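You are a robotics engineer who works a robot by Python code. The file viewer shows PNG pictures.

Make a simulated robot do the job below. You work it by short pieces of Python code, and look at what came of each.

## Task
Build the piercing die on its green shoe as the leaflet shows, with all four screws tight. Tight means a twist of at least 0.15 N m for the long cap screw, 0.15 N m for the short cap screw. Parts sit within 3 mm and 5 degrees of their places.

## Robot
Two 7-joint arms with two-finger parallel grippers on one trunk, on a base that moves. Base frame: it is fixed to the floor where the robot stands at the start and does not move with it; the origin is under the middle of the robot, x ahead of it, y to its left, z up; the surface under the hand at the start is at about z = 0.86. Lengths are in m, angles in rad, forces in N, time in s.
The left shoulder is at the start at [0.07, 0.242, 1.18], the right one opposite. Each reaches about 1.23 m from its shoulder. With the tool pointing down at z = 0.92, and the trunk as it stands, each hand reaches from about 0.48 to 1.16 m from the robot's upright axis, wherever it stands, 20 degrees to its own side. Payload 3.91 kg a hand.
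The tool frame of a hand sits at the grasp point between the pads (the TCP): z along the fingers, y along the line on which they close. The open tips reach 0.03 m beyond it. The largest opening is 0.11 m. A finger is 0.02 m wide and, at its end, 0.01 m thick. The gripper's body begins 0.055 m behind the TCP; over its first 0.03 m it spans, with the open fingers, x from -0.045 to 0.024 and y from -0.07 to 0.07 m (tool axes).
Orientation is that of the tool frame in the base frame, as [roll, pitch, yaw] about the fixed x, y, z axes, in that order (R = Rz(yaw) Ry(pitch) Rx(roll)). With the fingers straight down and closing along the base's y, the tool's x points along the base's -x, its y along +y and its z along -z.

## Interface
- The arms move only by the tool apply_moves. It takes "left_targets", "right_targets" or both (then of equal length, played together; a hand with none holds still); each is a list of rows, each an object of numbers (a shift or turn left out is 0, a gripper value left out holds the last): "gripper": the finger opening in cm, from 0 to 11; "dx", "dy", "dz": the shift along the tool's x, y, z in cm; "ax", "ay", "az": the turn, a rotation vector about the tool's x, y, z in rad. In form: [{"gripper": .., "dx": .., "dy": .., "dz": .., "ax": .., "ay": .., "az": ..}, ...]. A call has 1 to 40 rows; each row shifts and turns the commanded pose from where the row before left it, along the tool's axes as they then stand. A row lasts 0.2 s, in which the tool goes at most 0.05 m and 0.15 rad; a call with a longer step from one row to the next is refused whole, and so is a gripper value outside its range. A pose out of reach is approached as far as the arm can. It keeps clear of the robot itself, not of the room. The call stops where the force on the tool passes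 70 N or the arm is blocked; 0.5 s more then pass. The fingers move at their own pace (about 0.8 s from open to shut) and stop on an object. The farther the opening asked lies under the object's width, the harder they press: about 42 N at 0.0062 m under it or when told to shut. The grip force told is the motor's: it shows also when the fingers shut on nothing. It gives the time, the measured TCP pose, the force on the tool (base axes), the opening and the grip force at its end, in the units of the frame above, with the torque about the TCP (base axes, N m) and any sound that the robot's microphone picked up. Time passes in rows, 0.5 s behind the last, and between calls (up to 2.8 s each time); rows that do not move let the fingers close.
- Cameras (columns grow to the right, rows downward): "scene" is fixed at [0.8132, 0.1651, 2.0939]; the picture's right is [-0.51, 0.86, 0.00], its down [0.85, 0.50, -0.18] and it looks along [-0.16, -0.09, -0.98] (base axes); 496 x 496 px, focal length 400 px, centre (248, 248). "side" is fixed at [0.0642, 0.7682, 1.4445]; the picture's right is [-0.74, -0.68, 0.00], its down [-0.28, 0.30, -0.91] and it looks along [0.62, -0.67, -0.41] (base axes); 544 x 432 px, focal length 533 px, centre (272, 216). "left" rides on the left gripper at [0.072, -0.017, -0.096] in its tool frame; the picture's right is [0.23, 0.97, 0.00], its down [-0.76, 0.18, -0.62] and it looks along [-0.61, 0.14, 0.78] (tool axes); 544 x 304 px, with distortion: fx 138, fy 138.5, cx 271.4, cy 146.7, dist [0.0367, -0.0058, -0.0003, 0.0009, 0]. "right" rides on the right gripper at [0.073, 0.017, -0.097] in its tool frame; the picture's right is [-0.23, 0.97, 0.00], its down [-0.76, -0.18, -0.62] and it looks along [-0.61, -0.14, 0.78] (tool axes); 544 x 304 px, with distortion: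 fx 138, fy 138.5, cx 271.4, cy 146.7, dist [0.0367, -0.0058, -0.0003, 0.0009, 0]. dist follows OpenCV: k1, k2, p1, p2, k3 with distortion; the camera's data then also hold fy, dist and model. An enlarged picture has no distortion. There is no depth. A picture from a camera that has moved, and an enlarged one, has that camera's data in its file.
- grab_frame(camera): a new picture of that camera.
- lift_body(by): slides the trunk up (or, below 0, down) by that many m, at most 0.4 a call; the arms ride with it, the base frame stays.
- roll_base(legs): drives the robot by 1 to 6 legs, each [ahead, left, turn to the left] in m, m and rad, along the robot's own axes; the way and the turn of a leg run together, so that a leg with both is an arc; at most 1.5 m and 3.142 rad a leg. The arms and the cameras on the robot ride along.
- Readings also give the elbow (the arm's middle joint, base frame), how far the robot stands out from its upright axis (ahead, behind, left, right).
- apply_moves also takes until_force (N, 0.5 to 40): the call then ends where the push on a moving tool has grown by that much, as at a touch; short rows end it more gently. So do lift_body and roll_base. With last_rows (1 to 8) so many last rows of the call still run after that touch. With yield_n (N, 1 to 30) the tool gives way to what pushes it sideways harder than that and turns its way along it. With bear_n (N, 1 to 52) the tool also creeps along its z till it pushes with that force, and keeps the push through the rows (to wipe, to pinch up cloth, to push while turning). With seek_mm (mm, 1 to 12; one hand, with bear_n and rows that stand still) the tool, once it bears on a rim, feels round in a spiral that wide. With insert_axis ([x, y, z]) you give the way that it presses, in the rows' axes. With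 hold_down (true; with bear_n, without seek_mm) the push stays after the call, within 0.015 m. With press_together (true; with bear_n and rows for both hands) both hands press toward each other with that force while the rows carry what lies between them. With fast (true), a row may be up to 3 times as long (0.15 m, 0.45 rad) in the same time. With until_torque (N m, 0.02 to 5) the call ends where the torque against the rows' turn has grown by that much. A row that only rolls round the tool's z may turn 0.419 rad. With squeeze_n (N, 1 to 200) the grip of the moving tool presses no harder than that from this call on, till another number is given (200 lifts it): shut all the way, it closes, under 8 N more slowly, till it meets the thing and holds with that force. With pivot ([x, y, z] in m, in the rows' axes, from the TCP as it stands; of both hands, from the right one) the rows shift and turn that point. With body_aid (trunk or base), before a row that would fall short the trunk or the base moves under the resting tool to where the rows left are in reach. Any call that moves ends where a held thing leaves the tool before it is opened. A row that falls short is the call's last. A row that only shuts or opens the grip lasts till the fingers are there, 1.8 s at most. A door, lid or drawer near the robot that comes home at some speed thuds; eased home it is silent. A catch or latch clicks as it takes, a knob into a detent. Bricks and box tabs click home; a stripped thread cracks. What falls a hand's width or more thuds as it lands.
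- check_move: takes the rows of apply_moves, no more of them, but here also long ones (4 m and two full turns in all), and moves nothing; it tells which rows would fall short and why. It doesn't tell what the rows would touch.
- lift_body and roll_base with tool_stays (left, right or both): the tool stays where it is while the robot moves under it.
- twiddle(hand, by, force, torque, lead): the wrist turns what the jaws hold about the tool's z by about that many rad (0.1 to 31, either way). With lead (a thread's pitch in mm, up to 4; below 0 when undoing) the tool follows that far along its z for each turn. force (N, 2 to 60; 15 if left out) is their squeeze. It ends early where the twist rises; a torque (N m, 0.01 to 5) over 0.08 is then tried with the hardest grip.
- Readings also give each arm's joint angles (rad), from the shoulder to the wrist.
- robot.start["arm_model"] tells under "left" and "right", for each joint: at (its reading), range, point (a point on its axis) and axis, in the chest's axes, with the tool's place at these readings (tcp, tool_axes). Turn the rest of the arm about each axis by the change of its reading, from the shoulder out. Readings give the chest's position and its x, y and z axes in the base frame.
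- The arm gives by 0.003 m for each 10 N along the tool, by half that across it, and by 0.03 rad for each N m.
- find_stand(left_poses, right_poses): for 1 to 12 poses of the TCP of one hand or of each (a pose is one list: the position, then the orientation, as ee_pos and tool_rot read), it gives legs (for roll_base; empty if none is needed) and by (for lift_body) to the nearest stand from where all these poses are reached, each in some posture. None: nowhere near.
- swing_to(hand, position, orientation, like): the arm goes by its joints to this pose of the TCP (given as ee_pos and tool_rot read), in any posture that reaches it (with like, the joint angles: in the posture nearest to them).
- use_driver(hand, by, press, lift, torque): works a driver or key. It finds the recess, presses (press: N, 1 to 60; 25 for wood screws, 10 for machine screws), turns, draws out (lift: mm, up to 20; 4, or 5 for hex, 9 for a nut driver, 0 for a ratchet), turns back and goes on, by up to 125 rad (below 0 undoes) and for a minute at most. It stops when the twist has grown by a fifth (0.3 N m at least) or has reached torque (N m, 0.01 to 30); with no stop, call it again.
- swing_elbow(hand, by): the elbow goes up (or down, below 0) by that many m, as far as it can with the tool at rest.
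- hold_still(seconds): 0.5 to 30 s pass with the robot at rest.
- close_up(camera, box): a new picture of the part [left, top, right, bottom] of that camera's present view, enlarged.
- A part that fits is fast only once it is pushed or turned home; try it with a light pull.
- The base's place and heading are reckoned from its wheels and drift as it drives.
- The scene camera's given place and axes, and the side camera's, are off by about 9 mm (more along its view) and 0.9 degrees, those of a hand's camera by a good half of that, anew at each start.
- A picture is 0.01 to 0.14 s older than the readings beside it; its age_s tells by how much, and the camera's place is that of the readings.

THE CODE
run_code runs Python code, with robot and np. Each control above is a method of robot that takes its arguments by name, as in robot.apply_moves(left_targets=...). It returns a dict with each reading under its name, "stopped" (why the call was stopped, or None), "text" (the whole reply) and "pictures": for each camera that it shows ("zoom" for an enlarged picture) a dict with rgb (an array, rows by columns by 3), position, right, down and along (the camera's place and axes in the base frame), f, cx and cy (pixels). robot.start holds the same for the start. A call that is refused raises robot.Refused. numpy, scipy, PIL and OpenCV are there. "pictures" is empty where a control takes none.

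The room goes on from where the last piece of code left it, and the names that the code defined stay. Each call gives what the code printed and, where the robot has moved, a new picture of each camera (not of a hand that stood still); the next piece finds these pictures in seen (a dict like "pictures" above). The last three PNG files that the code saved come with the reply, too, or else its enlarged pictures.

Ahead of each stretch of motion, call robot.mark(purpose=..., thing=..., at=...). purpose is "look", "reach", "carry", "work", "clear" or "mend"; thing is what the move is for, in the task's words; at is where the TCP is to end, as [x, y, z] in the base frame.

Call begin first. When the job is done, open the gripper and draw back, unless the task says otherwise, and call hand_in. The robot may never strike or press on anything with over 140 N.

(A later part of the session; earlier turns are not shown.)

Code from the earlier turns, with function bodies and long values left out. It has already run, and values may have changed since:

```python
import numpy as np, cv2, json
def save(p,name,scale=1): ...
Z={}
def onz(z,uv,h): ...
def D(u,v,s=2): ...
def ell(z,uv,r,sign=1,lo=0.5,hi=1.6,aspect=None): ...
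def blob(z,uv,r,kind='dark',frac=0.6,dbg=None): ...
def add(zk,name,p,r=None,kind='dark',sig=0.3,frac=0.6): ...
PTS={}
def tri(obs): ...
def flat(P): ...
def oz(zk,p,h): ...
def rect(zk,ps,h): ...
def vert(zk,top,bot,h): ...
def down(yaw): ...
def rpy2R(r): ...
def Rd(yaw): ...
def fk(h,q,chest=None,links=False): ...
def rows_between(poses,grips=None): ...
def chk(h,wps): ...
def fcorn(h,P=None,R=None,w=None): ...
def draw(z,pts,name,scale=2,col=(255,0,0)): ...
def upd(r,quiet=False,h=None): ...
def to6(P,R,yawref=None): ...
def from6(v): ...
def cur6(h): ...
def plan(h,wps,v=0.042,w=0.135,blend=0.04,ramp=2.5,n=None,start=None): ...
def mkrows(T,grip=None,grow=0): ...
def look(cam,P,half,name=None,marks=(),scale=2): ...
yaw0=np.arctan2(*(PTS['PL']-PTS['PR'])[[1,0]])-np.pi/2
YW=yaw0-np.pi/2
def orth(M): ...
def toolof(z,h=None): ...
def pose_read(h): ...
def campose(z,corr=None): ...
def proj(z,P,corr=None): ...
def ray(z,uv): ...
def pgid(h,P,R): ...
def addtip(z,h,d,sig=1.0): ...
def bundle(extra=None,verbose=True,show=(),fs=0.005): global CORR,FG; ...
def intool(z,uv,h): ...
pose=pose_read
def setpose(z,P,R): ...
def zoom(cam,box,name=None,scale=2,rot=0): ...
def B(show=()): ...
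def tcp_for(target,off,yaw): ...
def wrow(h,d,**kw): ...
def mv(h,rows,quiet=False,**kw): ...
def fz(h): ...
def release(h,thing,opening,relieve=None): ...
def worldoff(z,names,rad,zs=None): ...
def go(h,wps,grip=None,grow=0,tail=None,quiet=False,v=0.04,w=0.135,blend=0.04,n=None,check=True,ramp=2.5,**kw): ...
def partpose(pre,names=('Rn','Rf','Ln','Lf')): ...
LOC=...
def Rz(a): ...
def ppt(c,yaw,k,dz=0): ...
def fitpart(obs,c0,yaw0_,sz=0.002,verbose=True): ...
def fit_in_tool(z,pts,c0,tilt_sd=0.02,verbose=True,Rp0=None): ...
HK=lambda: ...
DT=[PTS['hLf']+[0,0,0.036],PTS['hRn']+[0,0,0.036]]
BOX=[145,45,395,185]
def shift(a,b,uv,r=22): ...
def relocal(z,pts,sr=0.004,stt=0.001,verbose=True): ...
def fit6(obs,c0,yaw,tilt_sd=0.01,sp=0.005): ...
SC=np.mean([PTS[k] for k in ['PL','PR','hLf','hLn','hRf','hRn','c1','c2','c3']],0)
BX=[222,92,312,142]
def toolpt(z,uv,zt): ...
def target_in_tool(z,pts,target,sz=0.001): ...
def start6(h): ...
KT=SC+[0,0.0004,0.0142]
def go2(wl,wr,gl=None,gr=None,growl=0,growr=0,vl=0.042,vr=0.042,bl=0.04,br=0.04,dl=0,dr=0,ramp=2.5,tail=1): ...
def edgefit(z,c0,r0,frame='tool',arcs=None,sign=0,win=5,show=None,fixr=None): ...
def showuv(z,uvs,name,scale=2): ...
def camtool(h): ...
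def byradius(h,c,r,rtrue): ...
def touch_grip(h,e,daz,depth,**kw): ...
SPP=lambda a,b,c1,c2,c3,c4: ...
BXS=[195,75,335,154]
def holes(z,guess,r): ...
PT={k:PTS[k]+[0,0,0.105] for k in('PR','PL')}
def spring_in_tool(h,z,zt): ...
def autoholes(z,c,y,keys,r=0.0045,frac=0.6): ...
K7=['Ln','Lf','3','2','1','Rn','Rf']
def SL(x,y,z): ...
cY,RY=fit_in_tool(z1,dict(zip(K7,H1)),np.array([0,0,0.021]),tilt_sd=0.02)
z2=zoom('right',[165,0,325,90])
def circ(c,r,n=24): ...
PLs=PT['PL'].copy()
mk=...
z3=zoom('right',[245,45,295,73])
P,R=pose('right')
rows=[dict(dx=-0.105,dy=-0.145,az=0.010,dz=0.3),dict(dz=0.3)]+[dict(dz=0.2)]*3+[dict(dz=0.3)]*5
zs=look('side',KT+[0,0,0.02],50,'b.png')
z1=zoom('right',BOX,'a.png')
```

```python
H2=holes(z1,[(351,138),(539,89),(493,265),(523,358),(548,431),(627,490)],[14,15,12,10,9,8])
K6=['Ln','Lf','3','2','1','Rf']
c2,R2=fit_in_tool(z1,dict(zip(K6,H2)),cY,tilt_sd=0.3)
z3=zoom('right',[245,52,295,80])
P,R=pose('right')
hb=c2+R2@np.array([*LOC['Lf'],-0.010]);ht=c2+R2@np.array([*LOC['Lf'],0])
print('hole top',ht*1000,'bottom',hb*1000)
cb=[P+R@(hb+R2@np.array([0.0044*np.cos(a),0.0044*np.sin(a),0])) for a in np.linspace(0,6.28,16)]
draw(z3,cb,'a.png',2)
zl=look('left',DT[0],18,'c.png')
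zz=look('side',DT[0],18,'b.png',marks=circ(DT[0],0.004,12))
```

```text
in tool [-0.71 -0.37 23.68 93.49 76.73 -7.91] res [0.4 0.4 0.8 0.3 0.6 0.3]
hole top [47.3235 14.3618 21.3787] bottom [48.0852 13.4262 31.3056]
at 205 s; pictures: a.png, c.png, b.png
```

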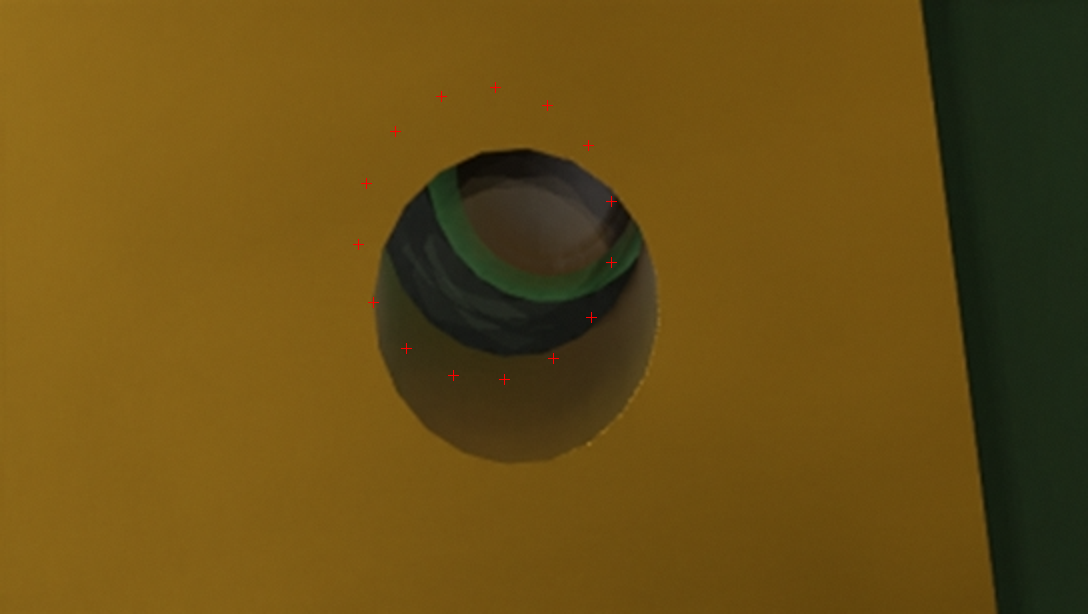

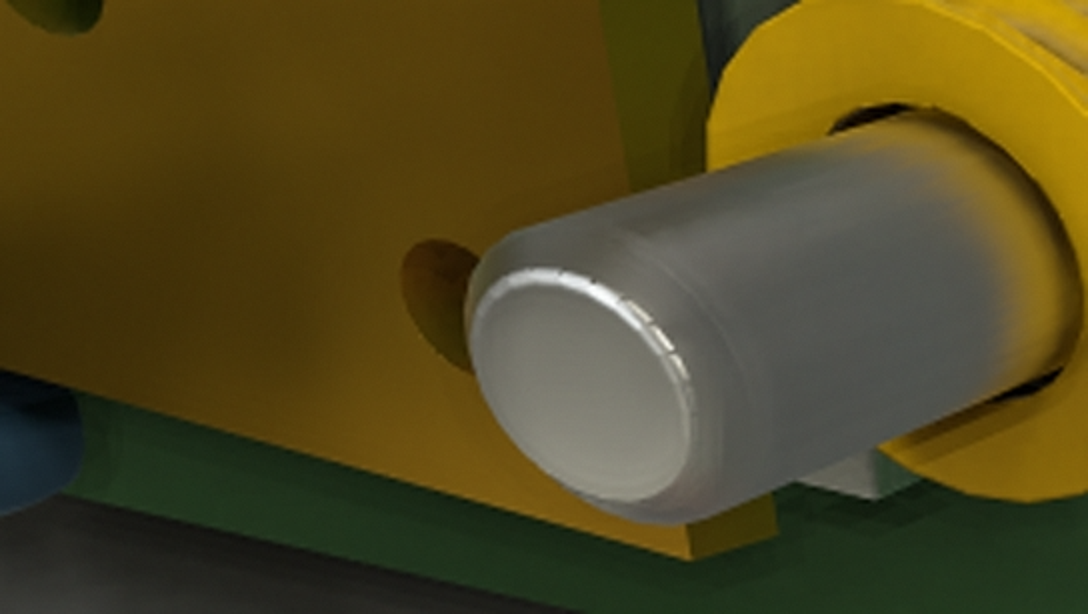

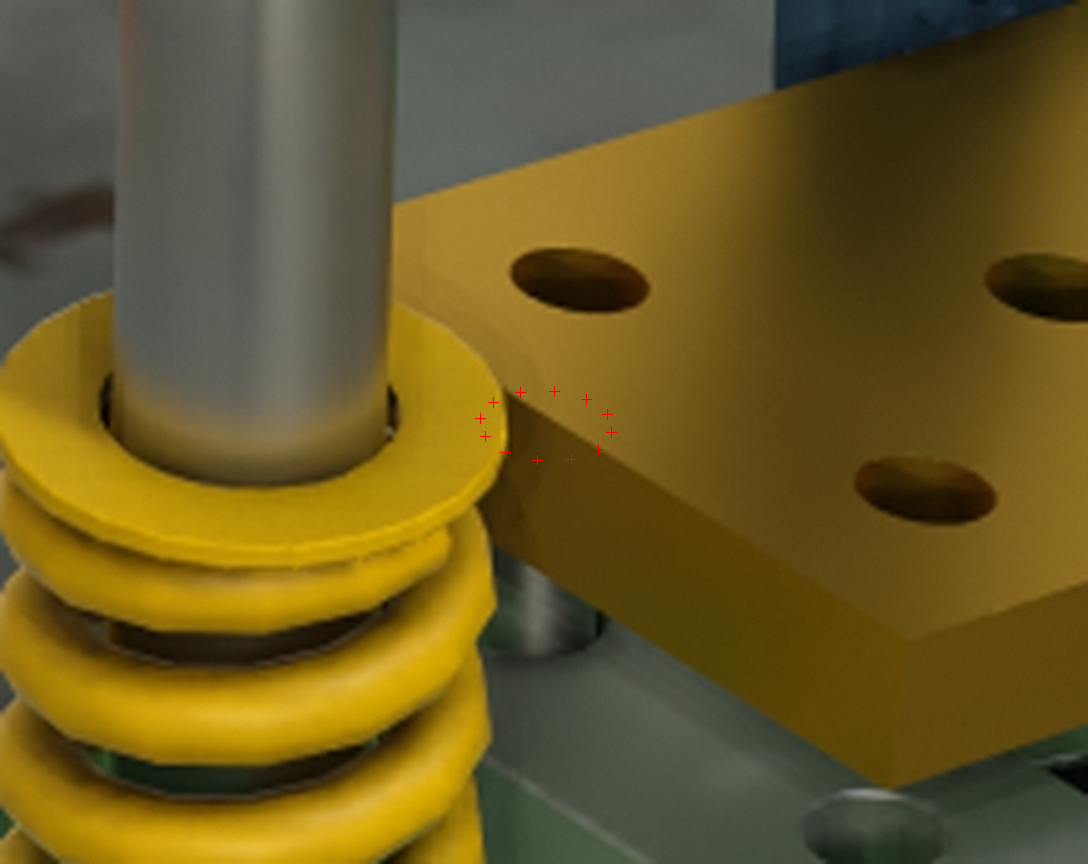

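```python
zt=0.0248
print(np.round((toolpt(z3,D(540,183),zt)-toolpt(z3,D(513,210),zt))*1000,2))
rows=[dict(dx=0.06,dy=0.06,az=0.010),{}]+[dict(dz=0.15)]*8
r=mv('right',rows,until_force=16)
zs=look('side',KT+[0,0,0.02],50,'b.png')
z1=zoom('right',BOX,'a.png')
```

```text
[0.53 1.02 0.  ]
t: 207.4 | right_ee_pos: [0.5427, 0.0416, 0.9404] | right_tool_rot: [3.14, 0.005, 1.384] | right_contact_force: [1.9, 0.0, 7.8] | right_moment: [-0.14, 0.05, 0.06] | right_gripper_width: 0.0558 | right_grip_force: 21.8 | right joints allow a turn about the tool's z of: [2.793, -3.316]
at 207 s; pictures: scene, right, side, b.png, a.png
```

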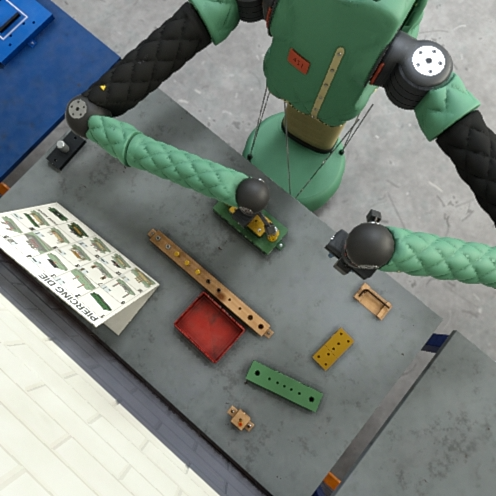

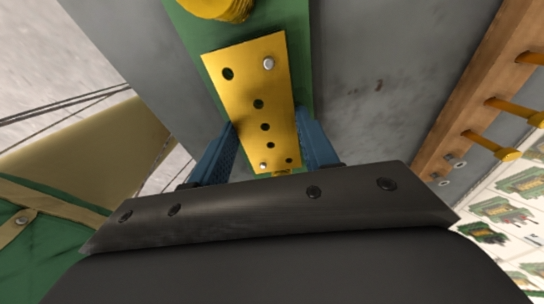

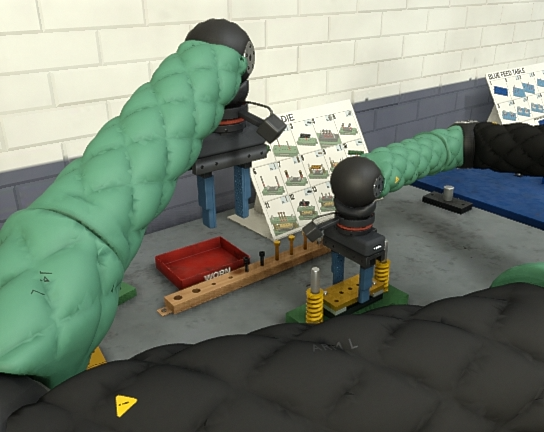

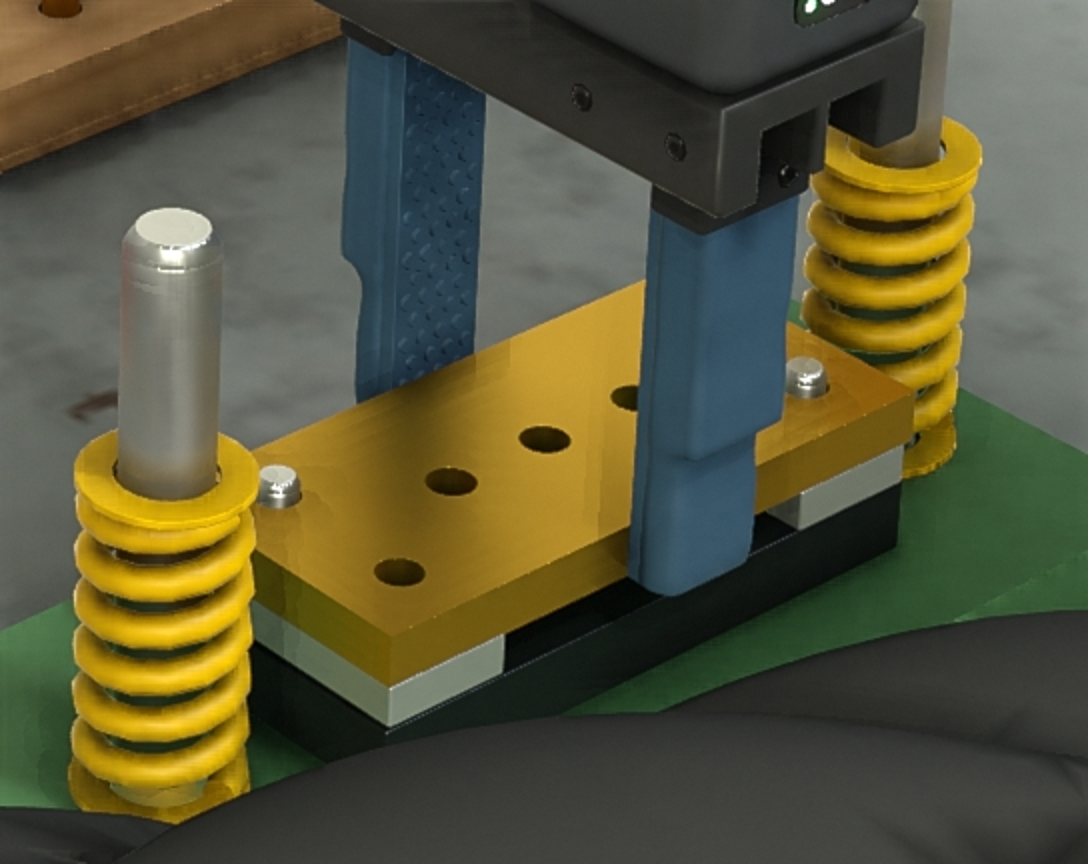

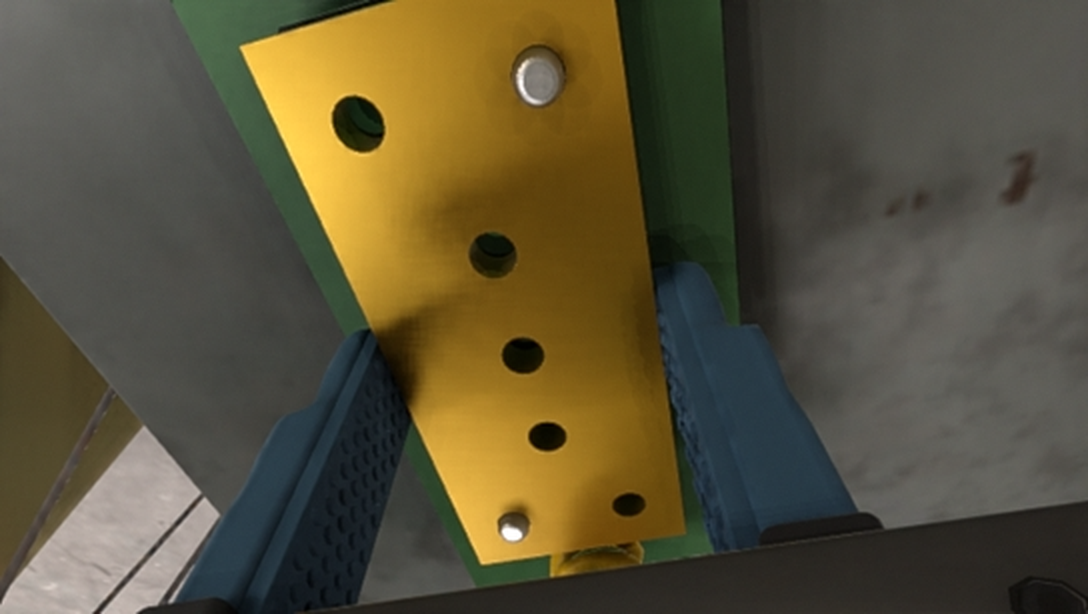

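```python
sp=dict(zip(['Ln','3','2'],holes(zs,[(399,572),(450,481),(545,439)],[13,13,13])))
YT=np.array([SC[0],SC[1],0.9197])
for k,u in sp.items(): print(k,np.round(Rz(yaw0).T@(onz(zs,D(*u),0.9197)-ppt(YT,yaw0,k))*1000,2))
for k,u in (('Lf',(278,474)),('Rn',(806,366))): print(k,np.round(Rz(yaw0).T@(onz(zs,D(*u),0.9235)-ppt(YT,yaw0,k))*1000,2))
zl=look('left',KT+[0,0,0.02],45,'c.png',marks=[ppt(YT,yaw0,k) for k in K7])
z3=zoom('right',[203,60,253,88],'a.png')
z4=zoom('right',[165,0,325,90])
draw(z4,[SL(x,y,0.8875) for x in(-0.05,0.05) for y in np.linspace(0,0.13,14)]+[ppt(YT,yaw0,k) for k in K7],'b.png',2)
print(cur6('right')[3]-YW)
```

```text
Ln [ 0.27 -0.57  0.  ]
3 [-0.1  -0.59  0.  ]
2 [-0.53 -0.61  0.  ]
Lf [ 0.55 -1.42  3.8 ]
Rn [-1.02 -0.47  3.8 ]
-0.01801483536031423
at 207 s; pictures: c.png, a.png, b.png
```

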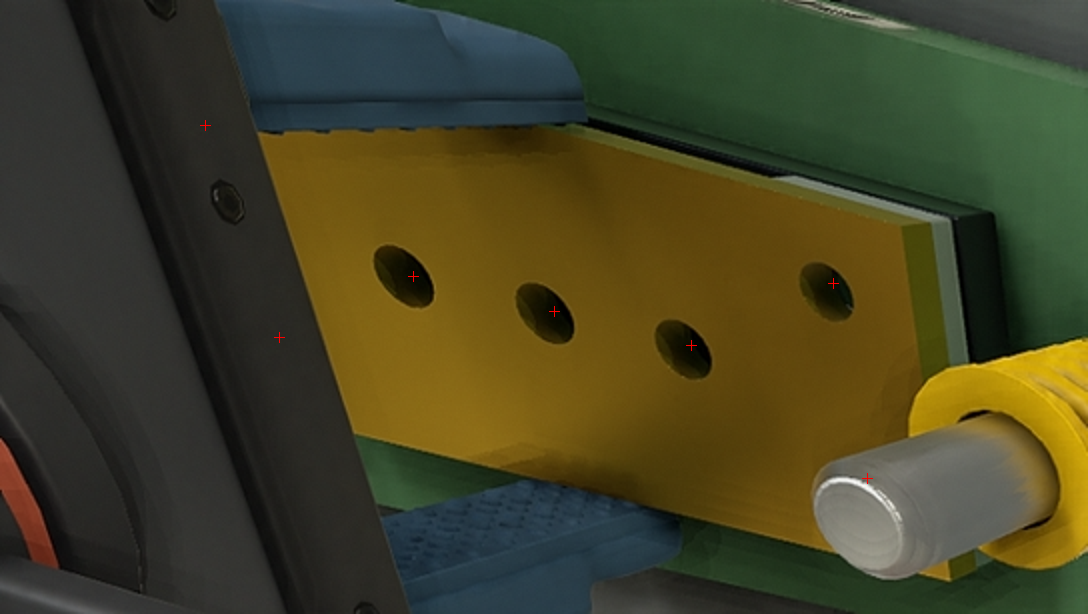

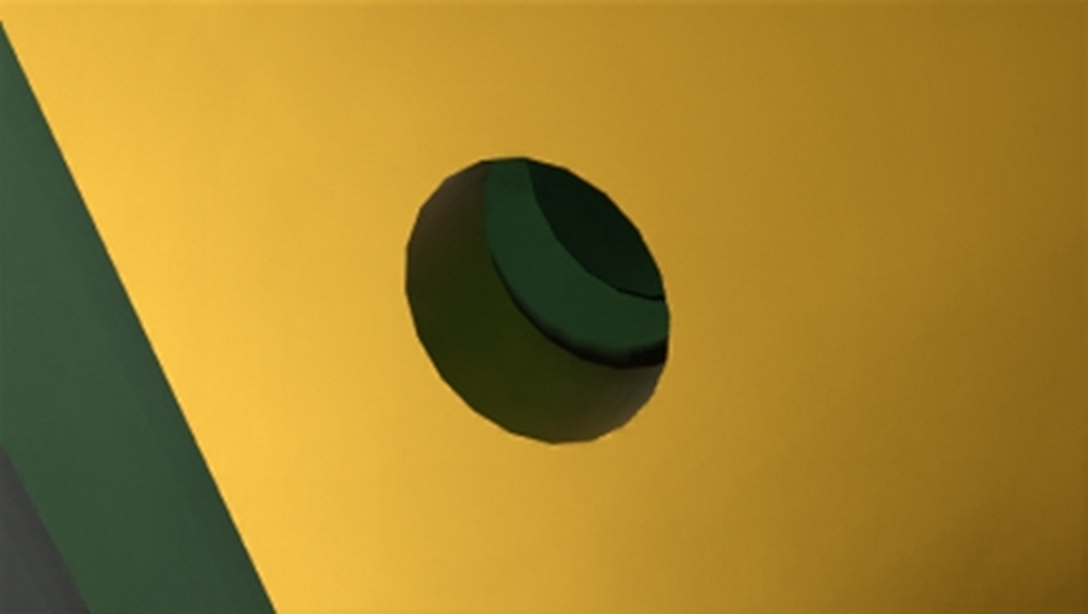

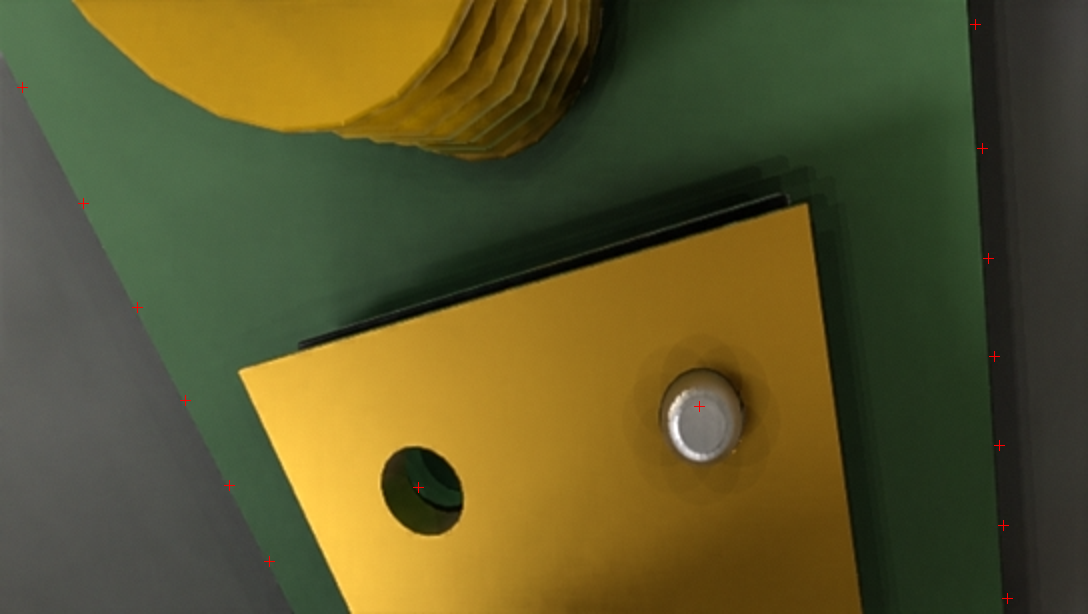

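```python
r=mv('right',[dict(dz=-0.22,dx=0.03,dy=0.04,az=-0.011),dict(dx=0.04,dy=0.05,az=-0.012),{}])
zs=look('side',KT+[0,0,0.02],50,'b.png')
sp=dict(zip(['Ln','3','2'],holes(zs,[(397,572),(448,481),(541,439)],[13,13,13])))
for k,u in sp.items(): print(k,np.round(Rz(yaw0).T@(onz(zs,D(*u),0.9197)-ppt(YT,yaw0,k))*1000,2))
print(cur6('right')[3]-YW)
z1=zoom('right',BOX,'a.png')
```

```text
t: 208.3 | right_ee_pos: [0.5432, 0.0428, 0.9393] | right_tool_rot: [3.139, 0.003, 1.404] | right_contact_force: [-0.8, -3.8, 3.5] | right_moment: [-0.17, 0.08, -0.01] | right_gripper_width: 0.0558 | right_grip_force: 21.4 | right joints allow a turn about the tool's z of: [2.793, -3.142]
Ln [-0.38  0.14  0.  ]
3 [-0.26  0.36  0.  ]
2 [-0.27  0.35  0.  ]
0.001985164639685344
at 208 s; pictures: scene, side, b.png, a.png
```

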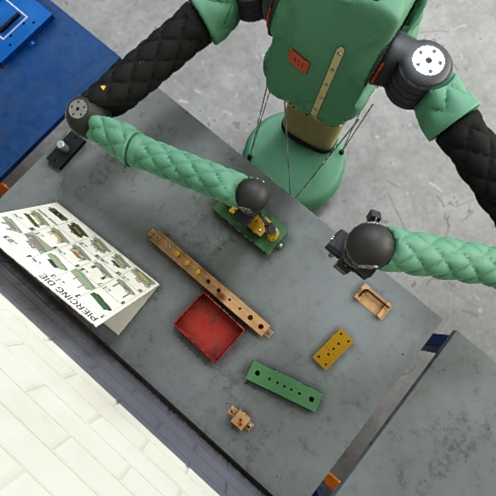

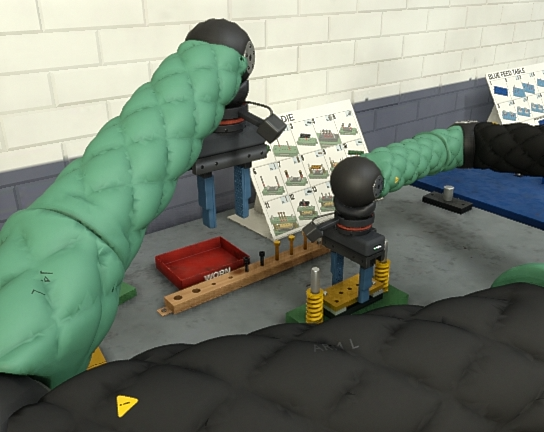

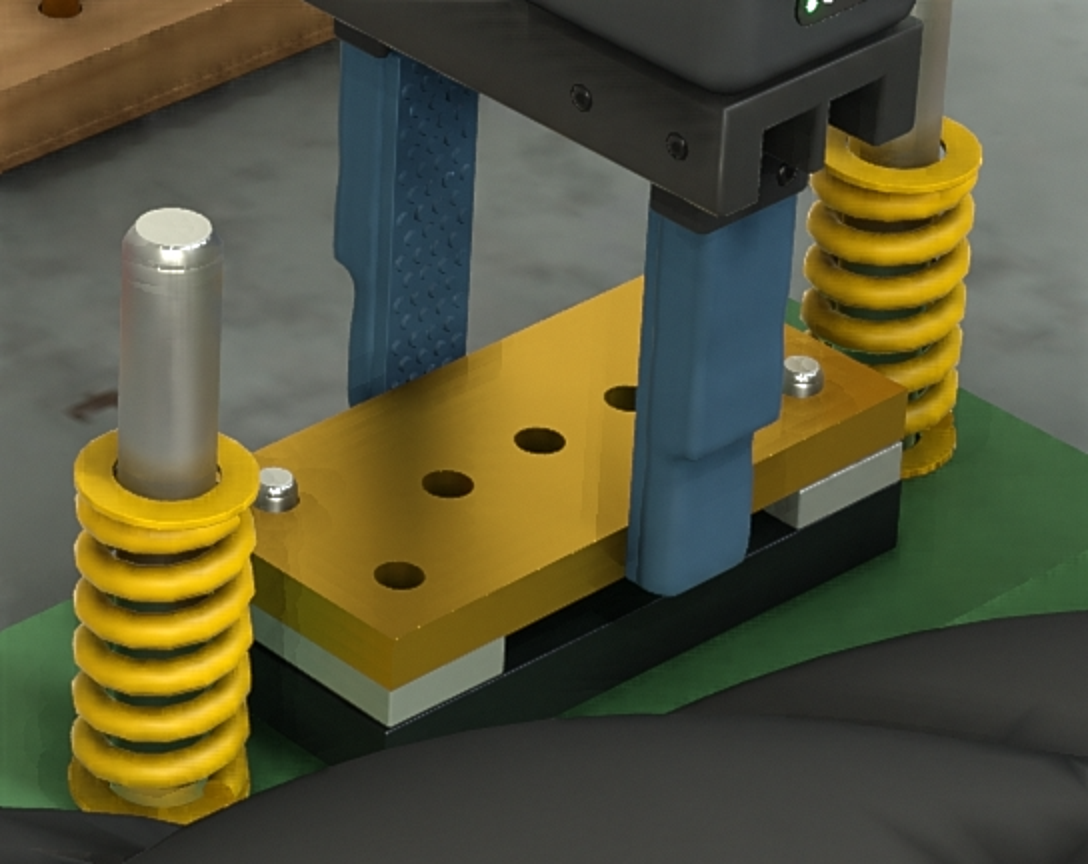

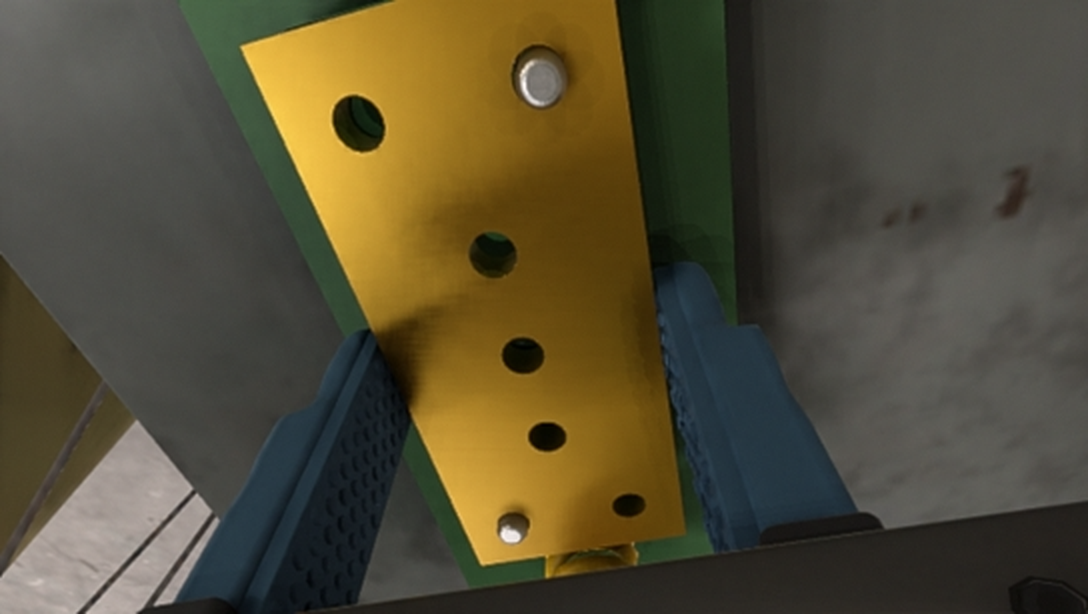

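```python
za=zoom('scene',[0,200,165,335]);save(np.ascontiguousarray(np.rot90(za['rgb'],2)),'a.png',2)
zb=zoom('side',[250,125,345,200],'b.png')
zc=look('side',(PTS['ls1']+PTS['ls2'])/2,40,'c.png',marks=[PTS['ls1'],PTS['ls2'],PTS['pu3']])
print([k for k in Z])
```

```text
['s1', 's2', 's3', 's4', 's5', 'd1', 'd2', 'r1', 'l1', 'd3', 'd4', 'd5', 'l2', 'r2', 'r3', 'r4', 'r5', 'd6', 'a1', 'a2', 'a3', 'a1b', 'd7']
at 208 s; pictures: a.png, b.png, c.png
```

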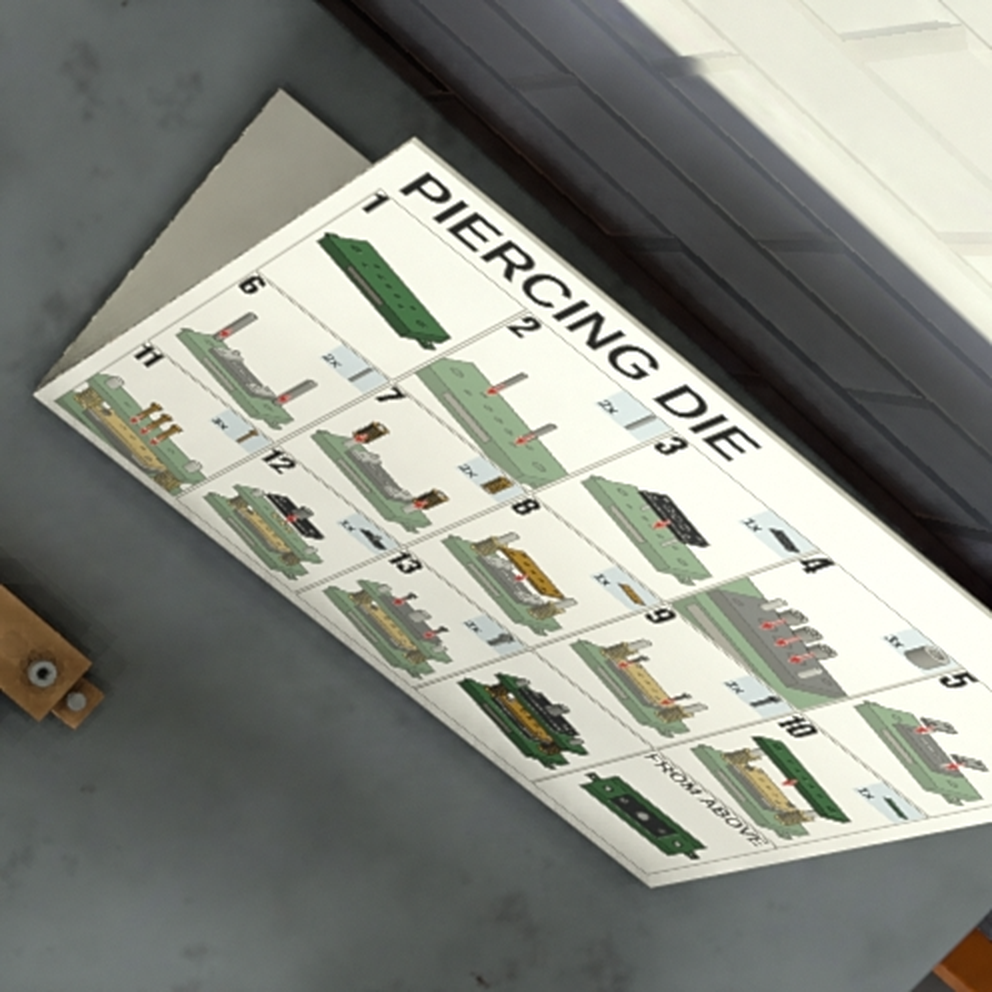

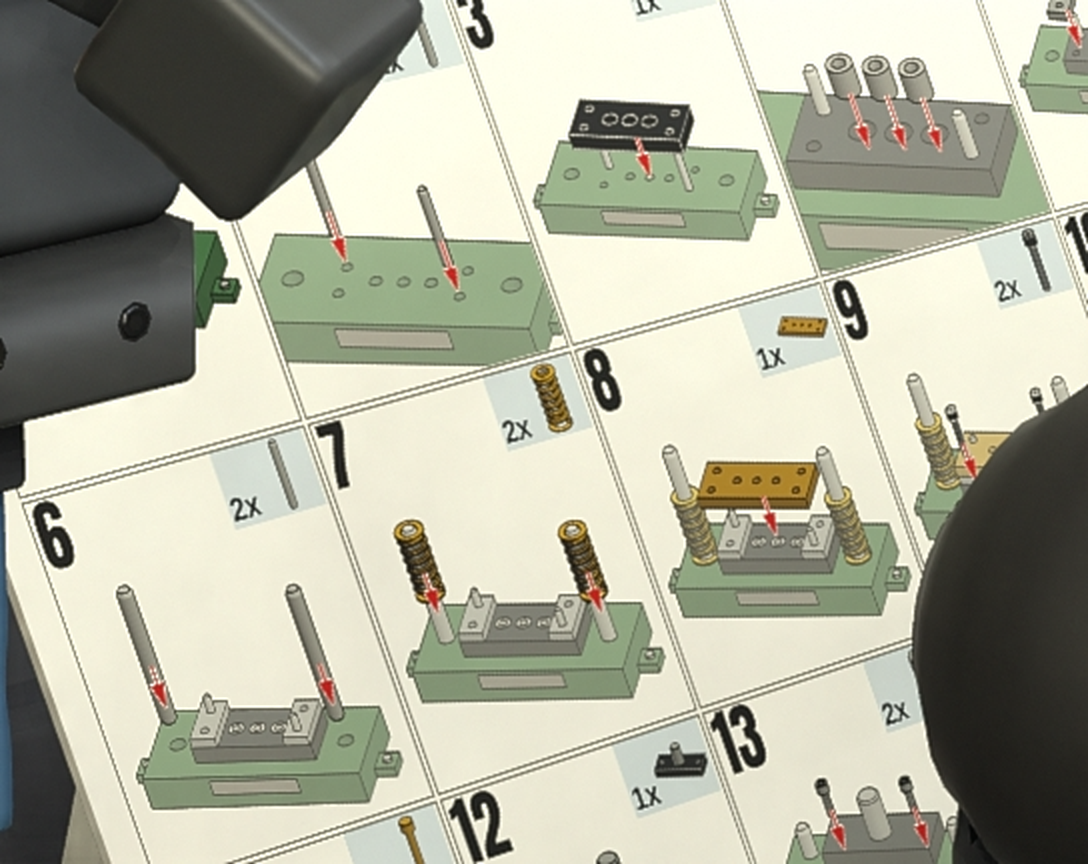

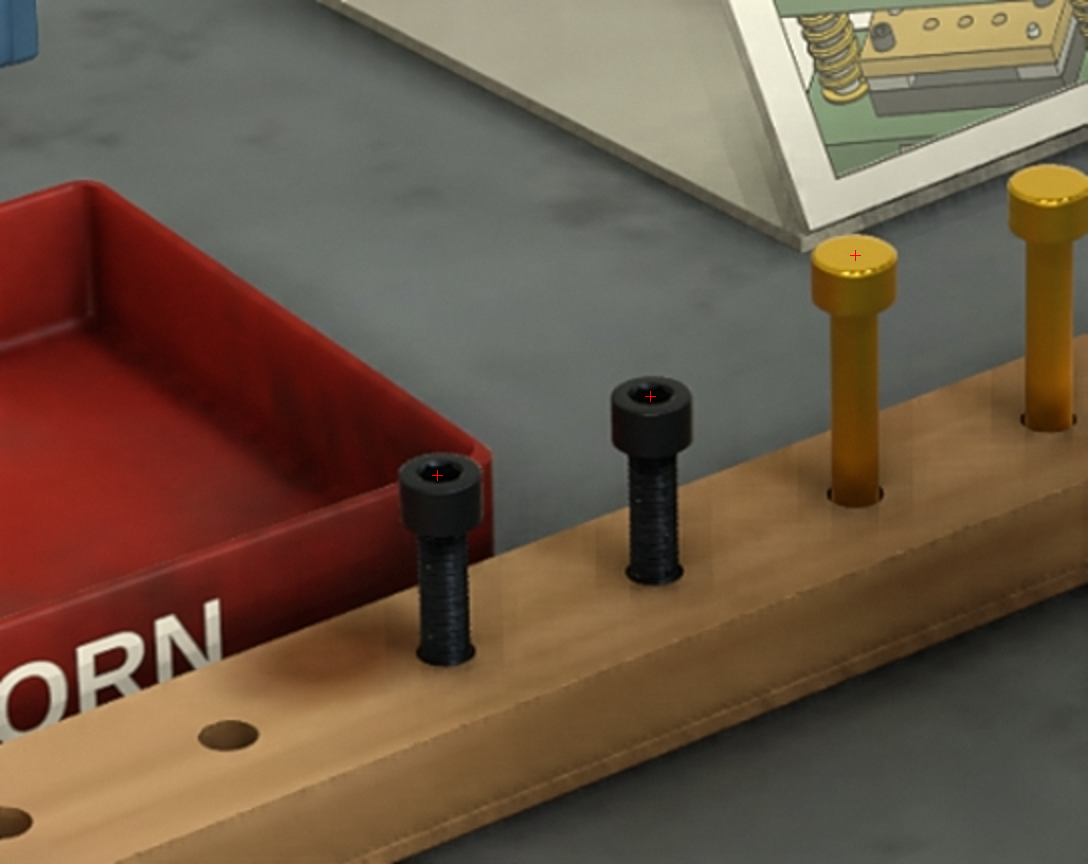

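```python
release('right','yellow stripper plate',6.6)
L1=PTS['ls1'].copy()
robot.mark(purpose='reach',thing='long cap screw',at=[float(L1[0]),float(L1[1]),0.934])
P,R=pose('right')
r=go('right',[[P[0],P[1],0.975,YW],[L1[0]-0.02,L1[1],0.972,YW],[L1[0],L1[1],0.9495,YW]],grip=2.8,grow=4,v=0.035,blend=[0.022,0.04],tail=[{}],squeeze_n=200)
z1=zoom('right',BXS,'a.png')
zs=look('side',L1,40,'b.png',marks=[L1])
zl=look('left',ppt(YT,yaw0,'2'),50,'c.png',marks=[ppt(YT,yaw0,k) for k in K7])
```

```text
t: 212.3 | right_ee_pos: [0.7727, 0.0339, 0.9489] | right_tool_rot: [3.139, 0.002, 1.404] | right_contact_force: [-0.5, 0.6, -1.0] | right_moment: [0.04, 0.01, 0.02] | right_gripper_width: 0.0277 | right_grip_force: 0.1 | right joints allow a turn about the tool's z of: [3.142, -2.793]
  rows 11 err [-2.6 -0.7 -0.6  2.   2.6 -2. ]
at 212 s; pictures: scene, right, side, a.png, b.png, c.png
```

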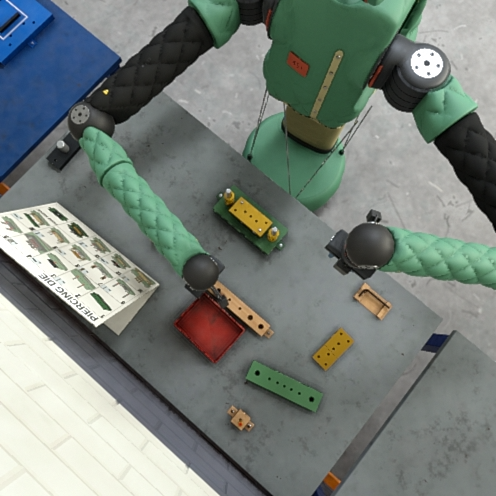

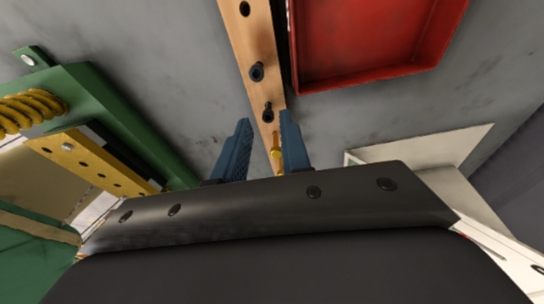

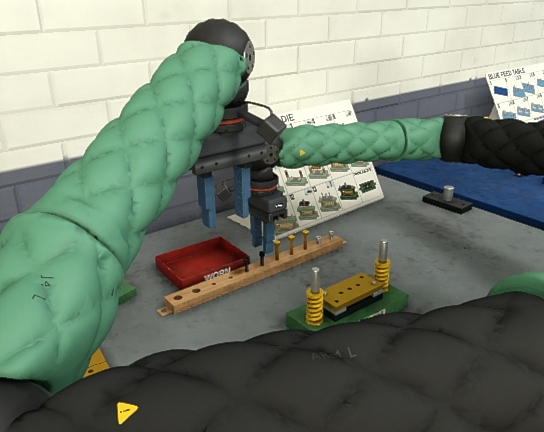

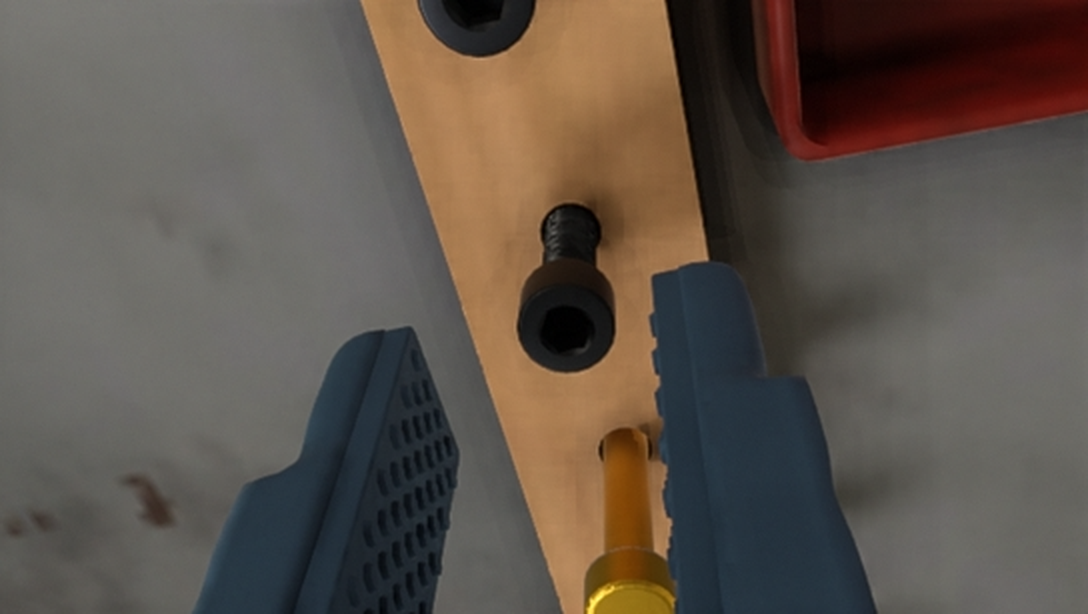

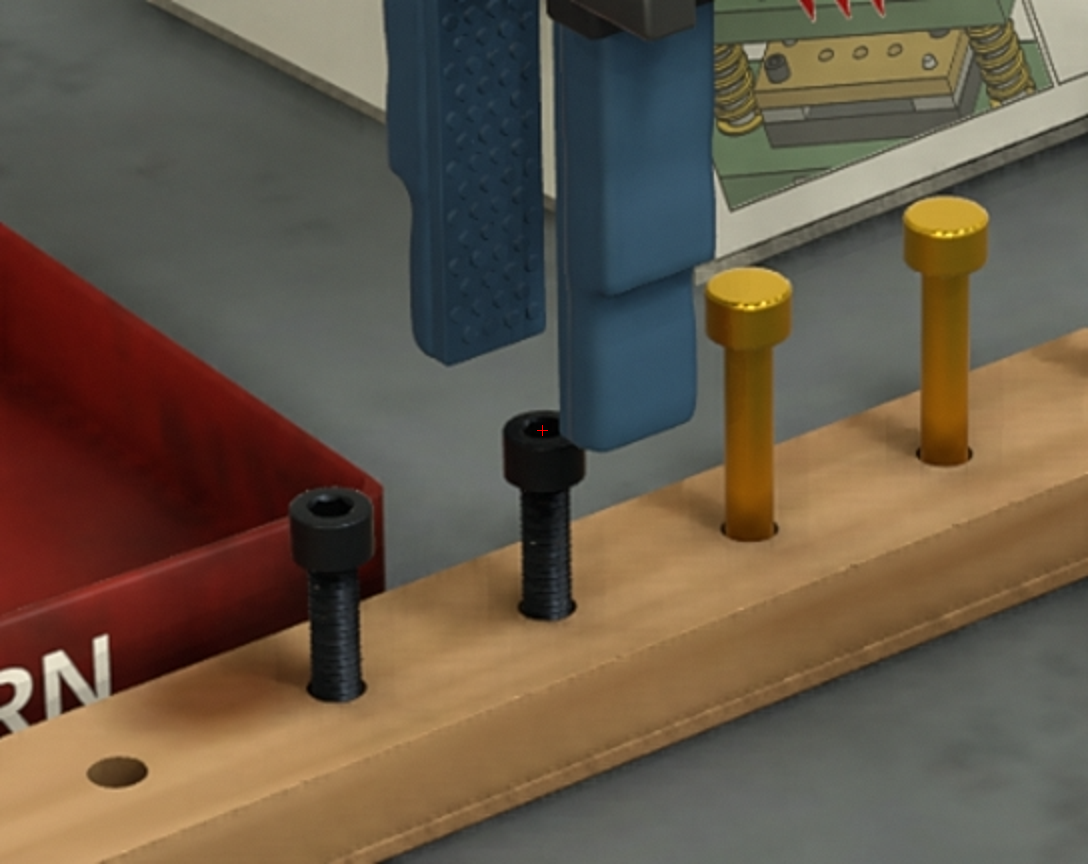

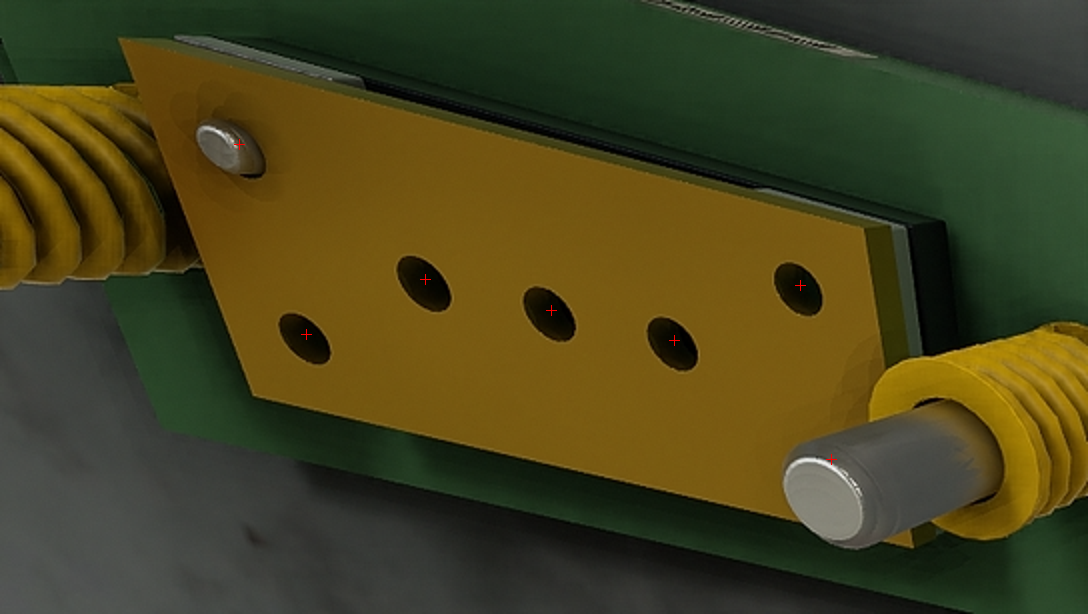

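```python
P,R=pose('right')
zt=P[2]-0.911
e=toolpt(z1,D(566,329),zt);print(e*1000, R.T@(L1-P)*1000)
print('rack hole',toolpt(z1,D(571,229),P[2]-0.879)*1000)
sh=[];c,rad,res=edgefit(z1,e,0.0065,arcs=[(60,300)],show=sh);print(c*1000,rad*1000,res)
# finger tips seen by the side camera: check hand height
fc=fcorn('right');draw(zs,list(fc.values())+circ(L1,0.0065,12)+circ(L1-[0,0,0.008],0.0065,12),'b.png',2)
draw(z1,[P+R@(c+rad*np.array([np.cos(a),np.sin(a),0])) for a in np.linspace(0,6.28,16)]+list(fc.values()),'a.png',2)
```

```text
[ 1.4326  2.1287 37.9   ] [ 1.2436  2.3402 37.9203]
rack hole [ 1.5455  2.1593 69.9   ]
[ 1.4227  2.1882 37.9   ] 6.391551955670025 0.05419750594446402
at 212 s; pictures: b.png, a.png
```

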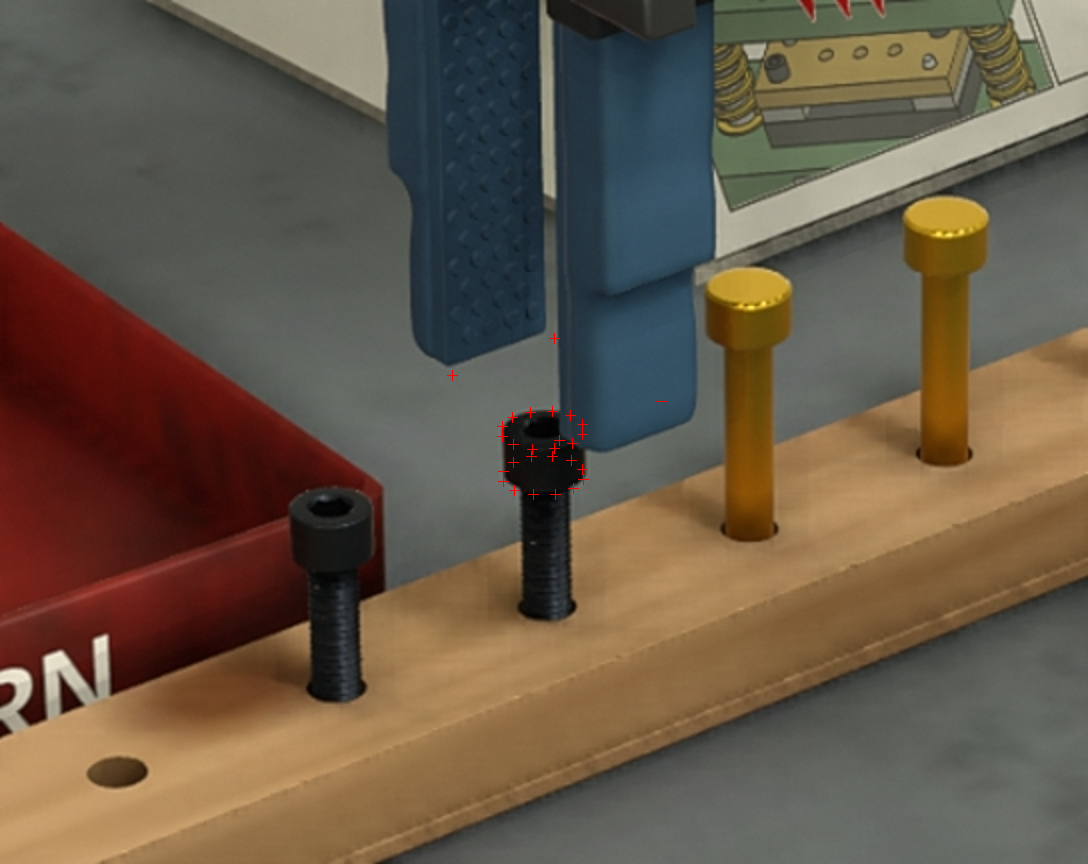

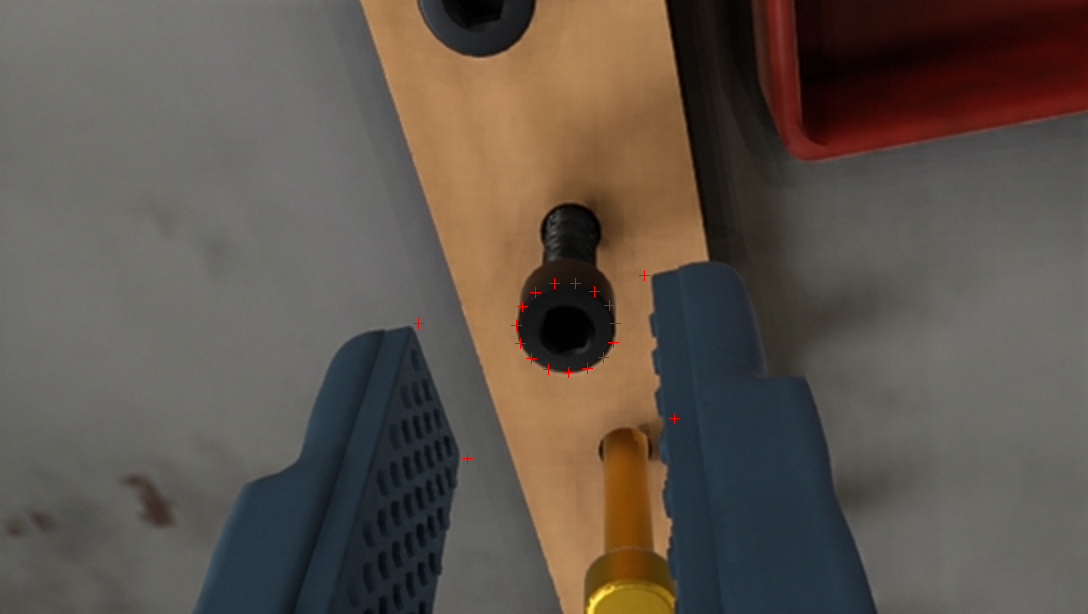

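```python
rows=[dict(dx=0.08,dy=0.14,dz=0.45),dict(dx=0.04,dy=0.07,dz=0.7),dict(dz=0.45,gripper=2.0),dict(gripper=0)]
r=mv('right',rows)
z1=zoom('right',BX,'a.png')
zs=look('side',L1,25,'b.png',marks=list(fcorn('right').values()))
```

```text
t: 214.2 | right_ee_pos: [0.7755, 0.0354, 0.9333] | right_tool_rot: [3.141, 0.005, 1.404] | right_contact_force: [0.7, 0.3, -0.3] | right_moment: [-0.02, 0.0, 0.01] | right_gripper_width: 0.0121 | right_grip_force: 42.2 | right joints allow a turn about the tool's z of: [3.316, -2.793]
at 214 s; pictures: scene, right, side, a.png, b.png
```

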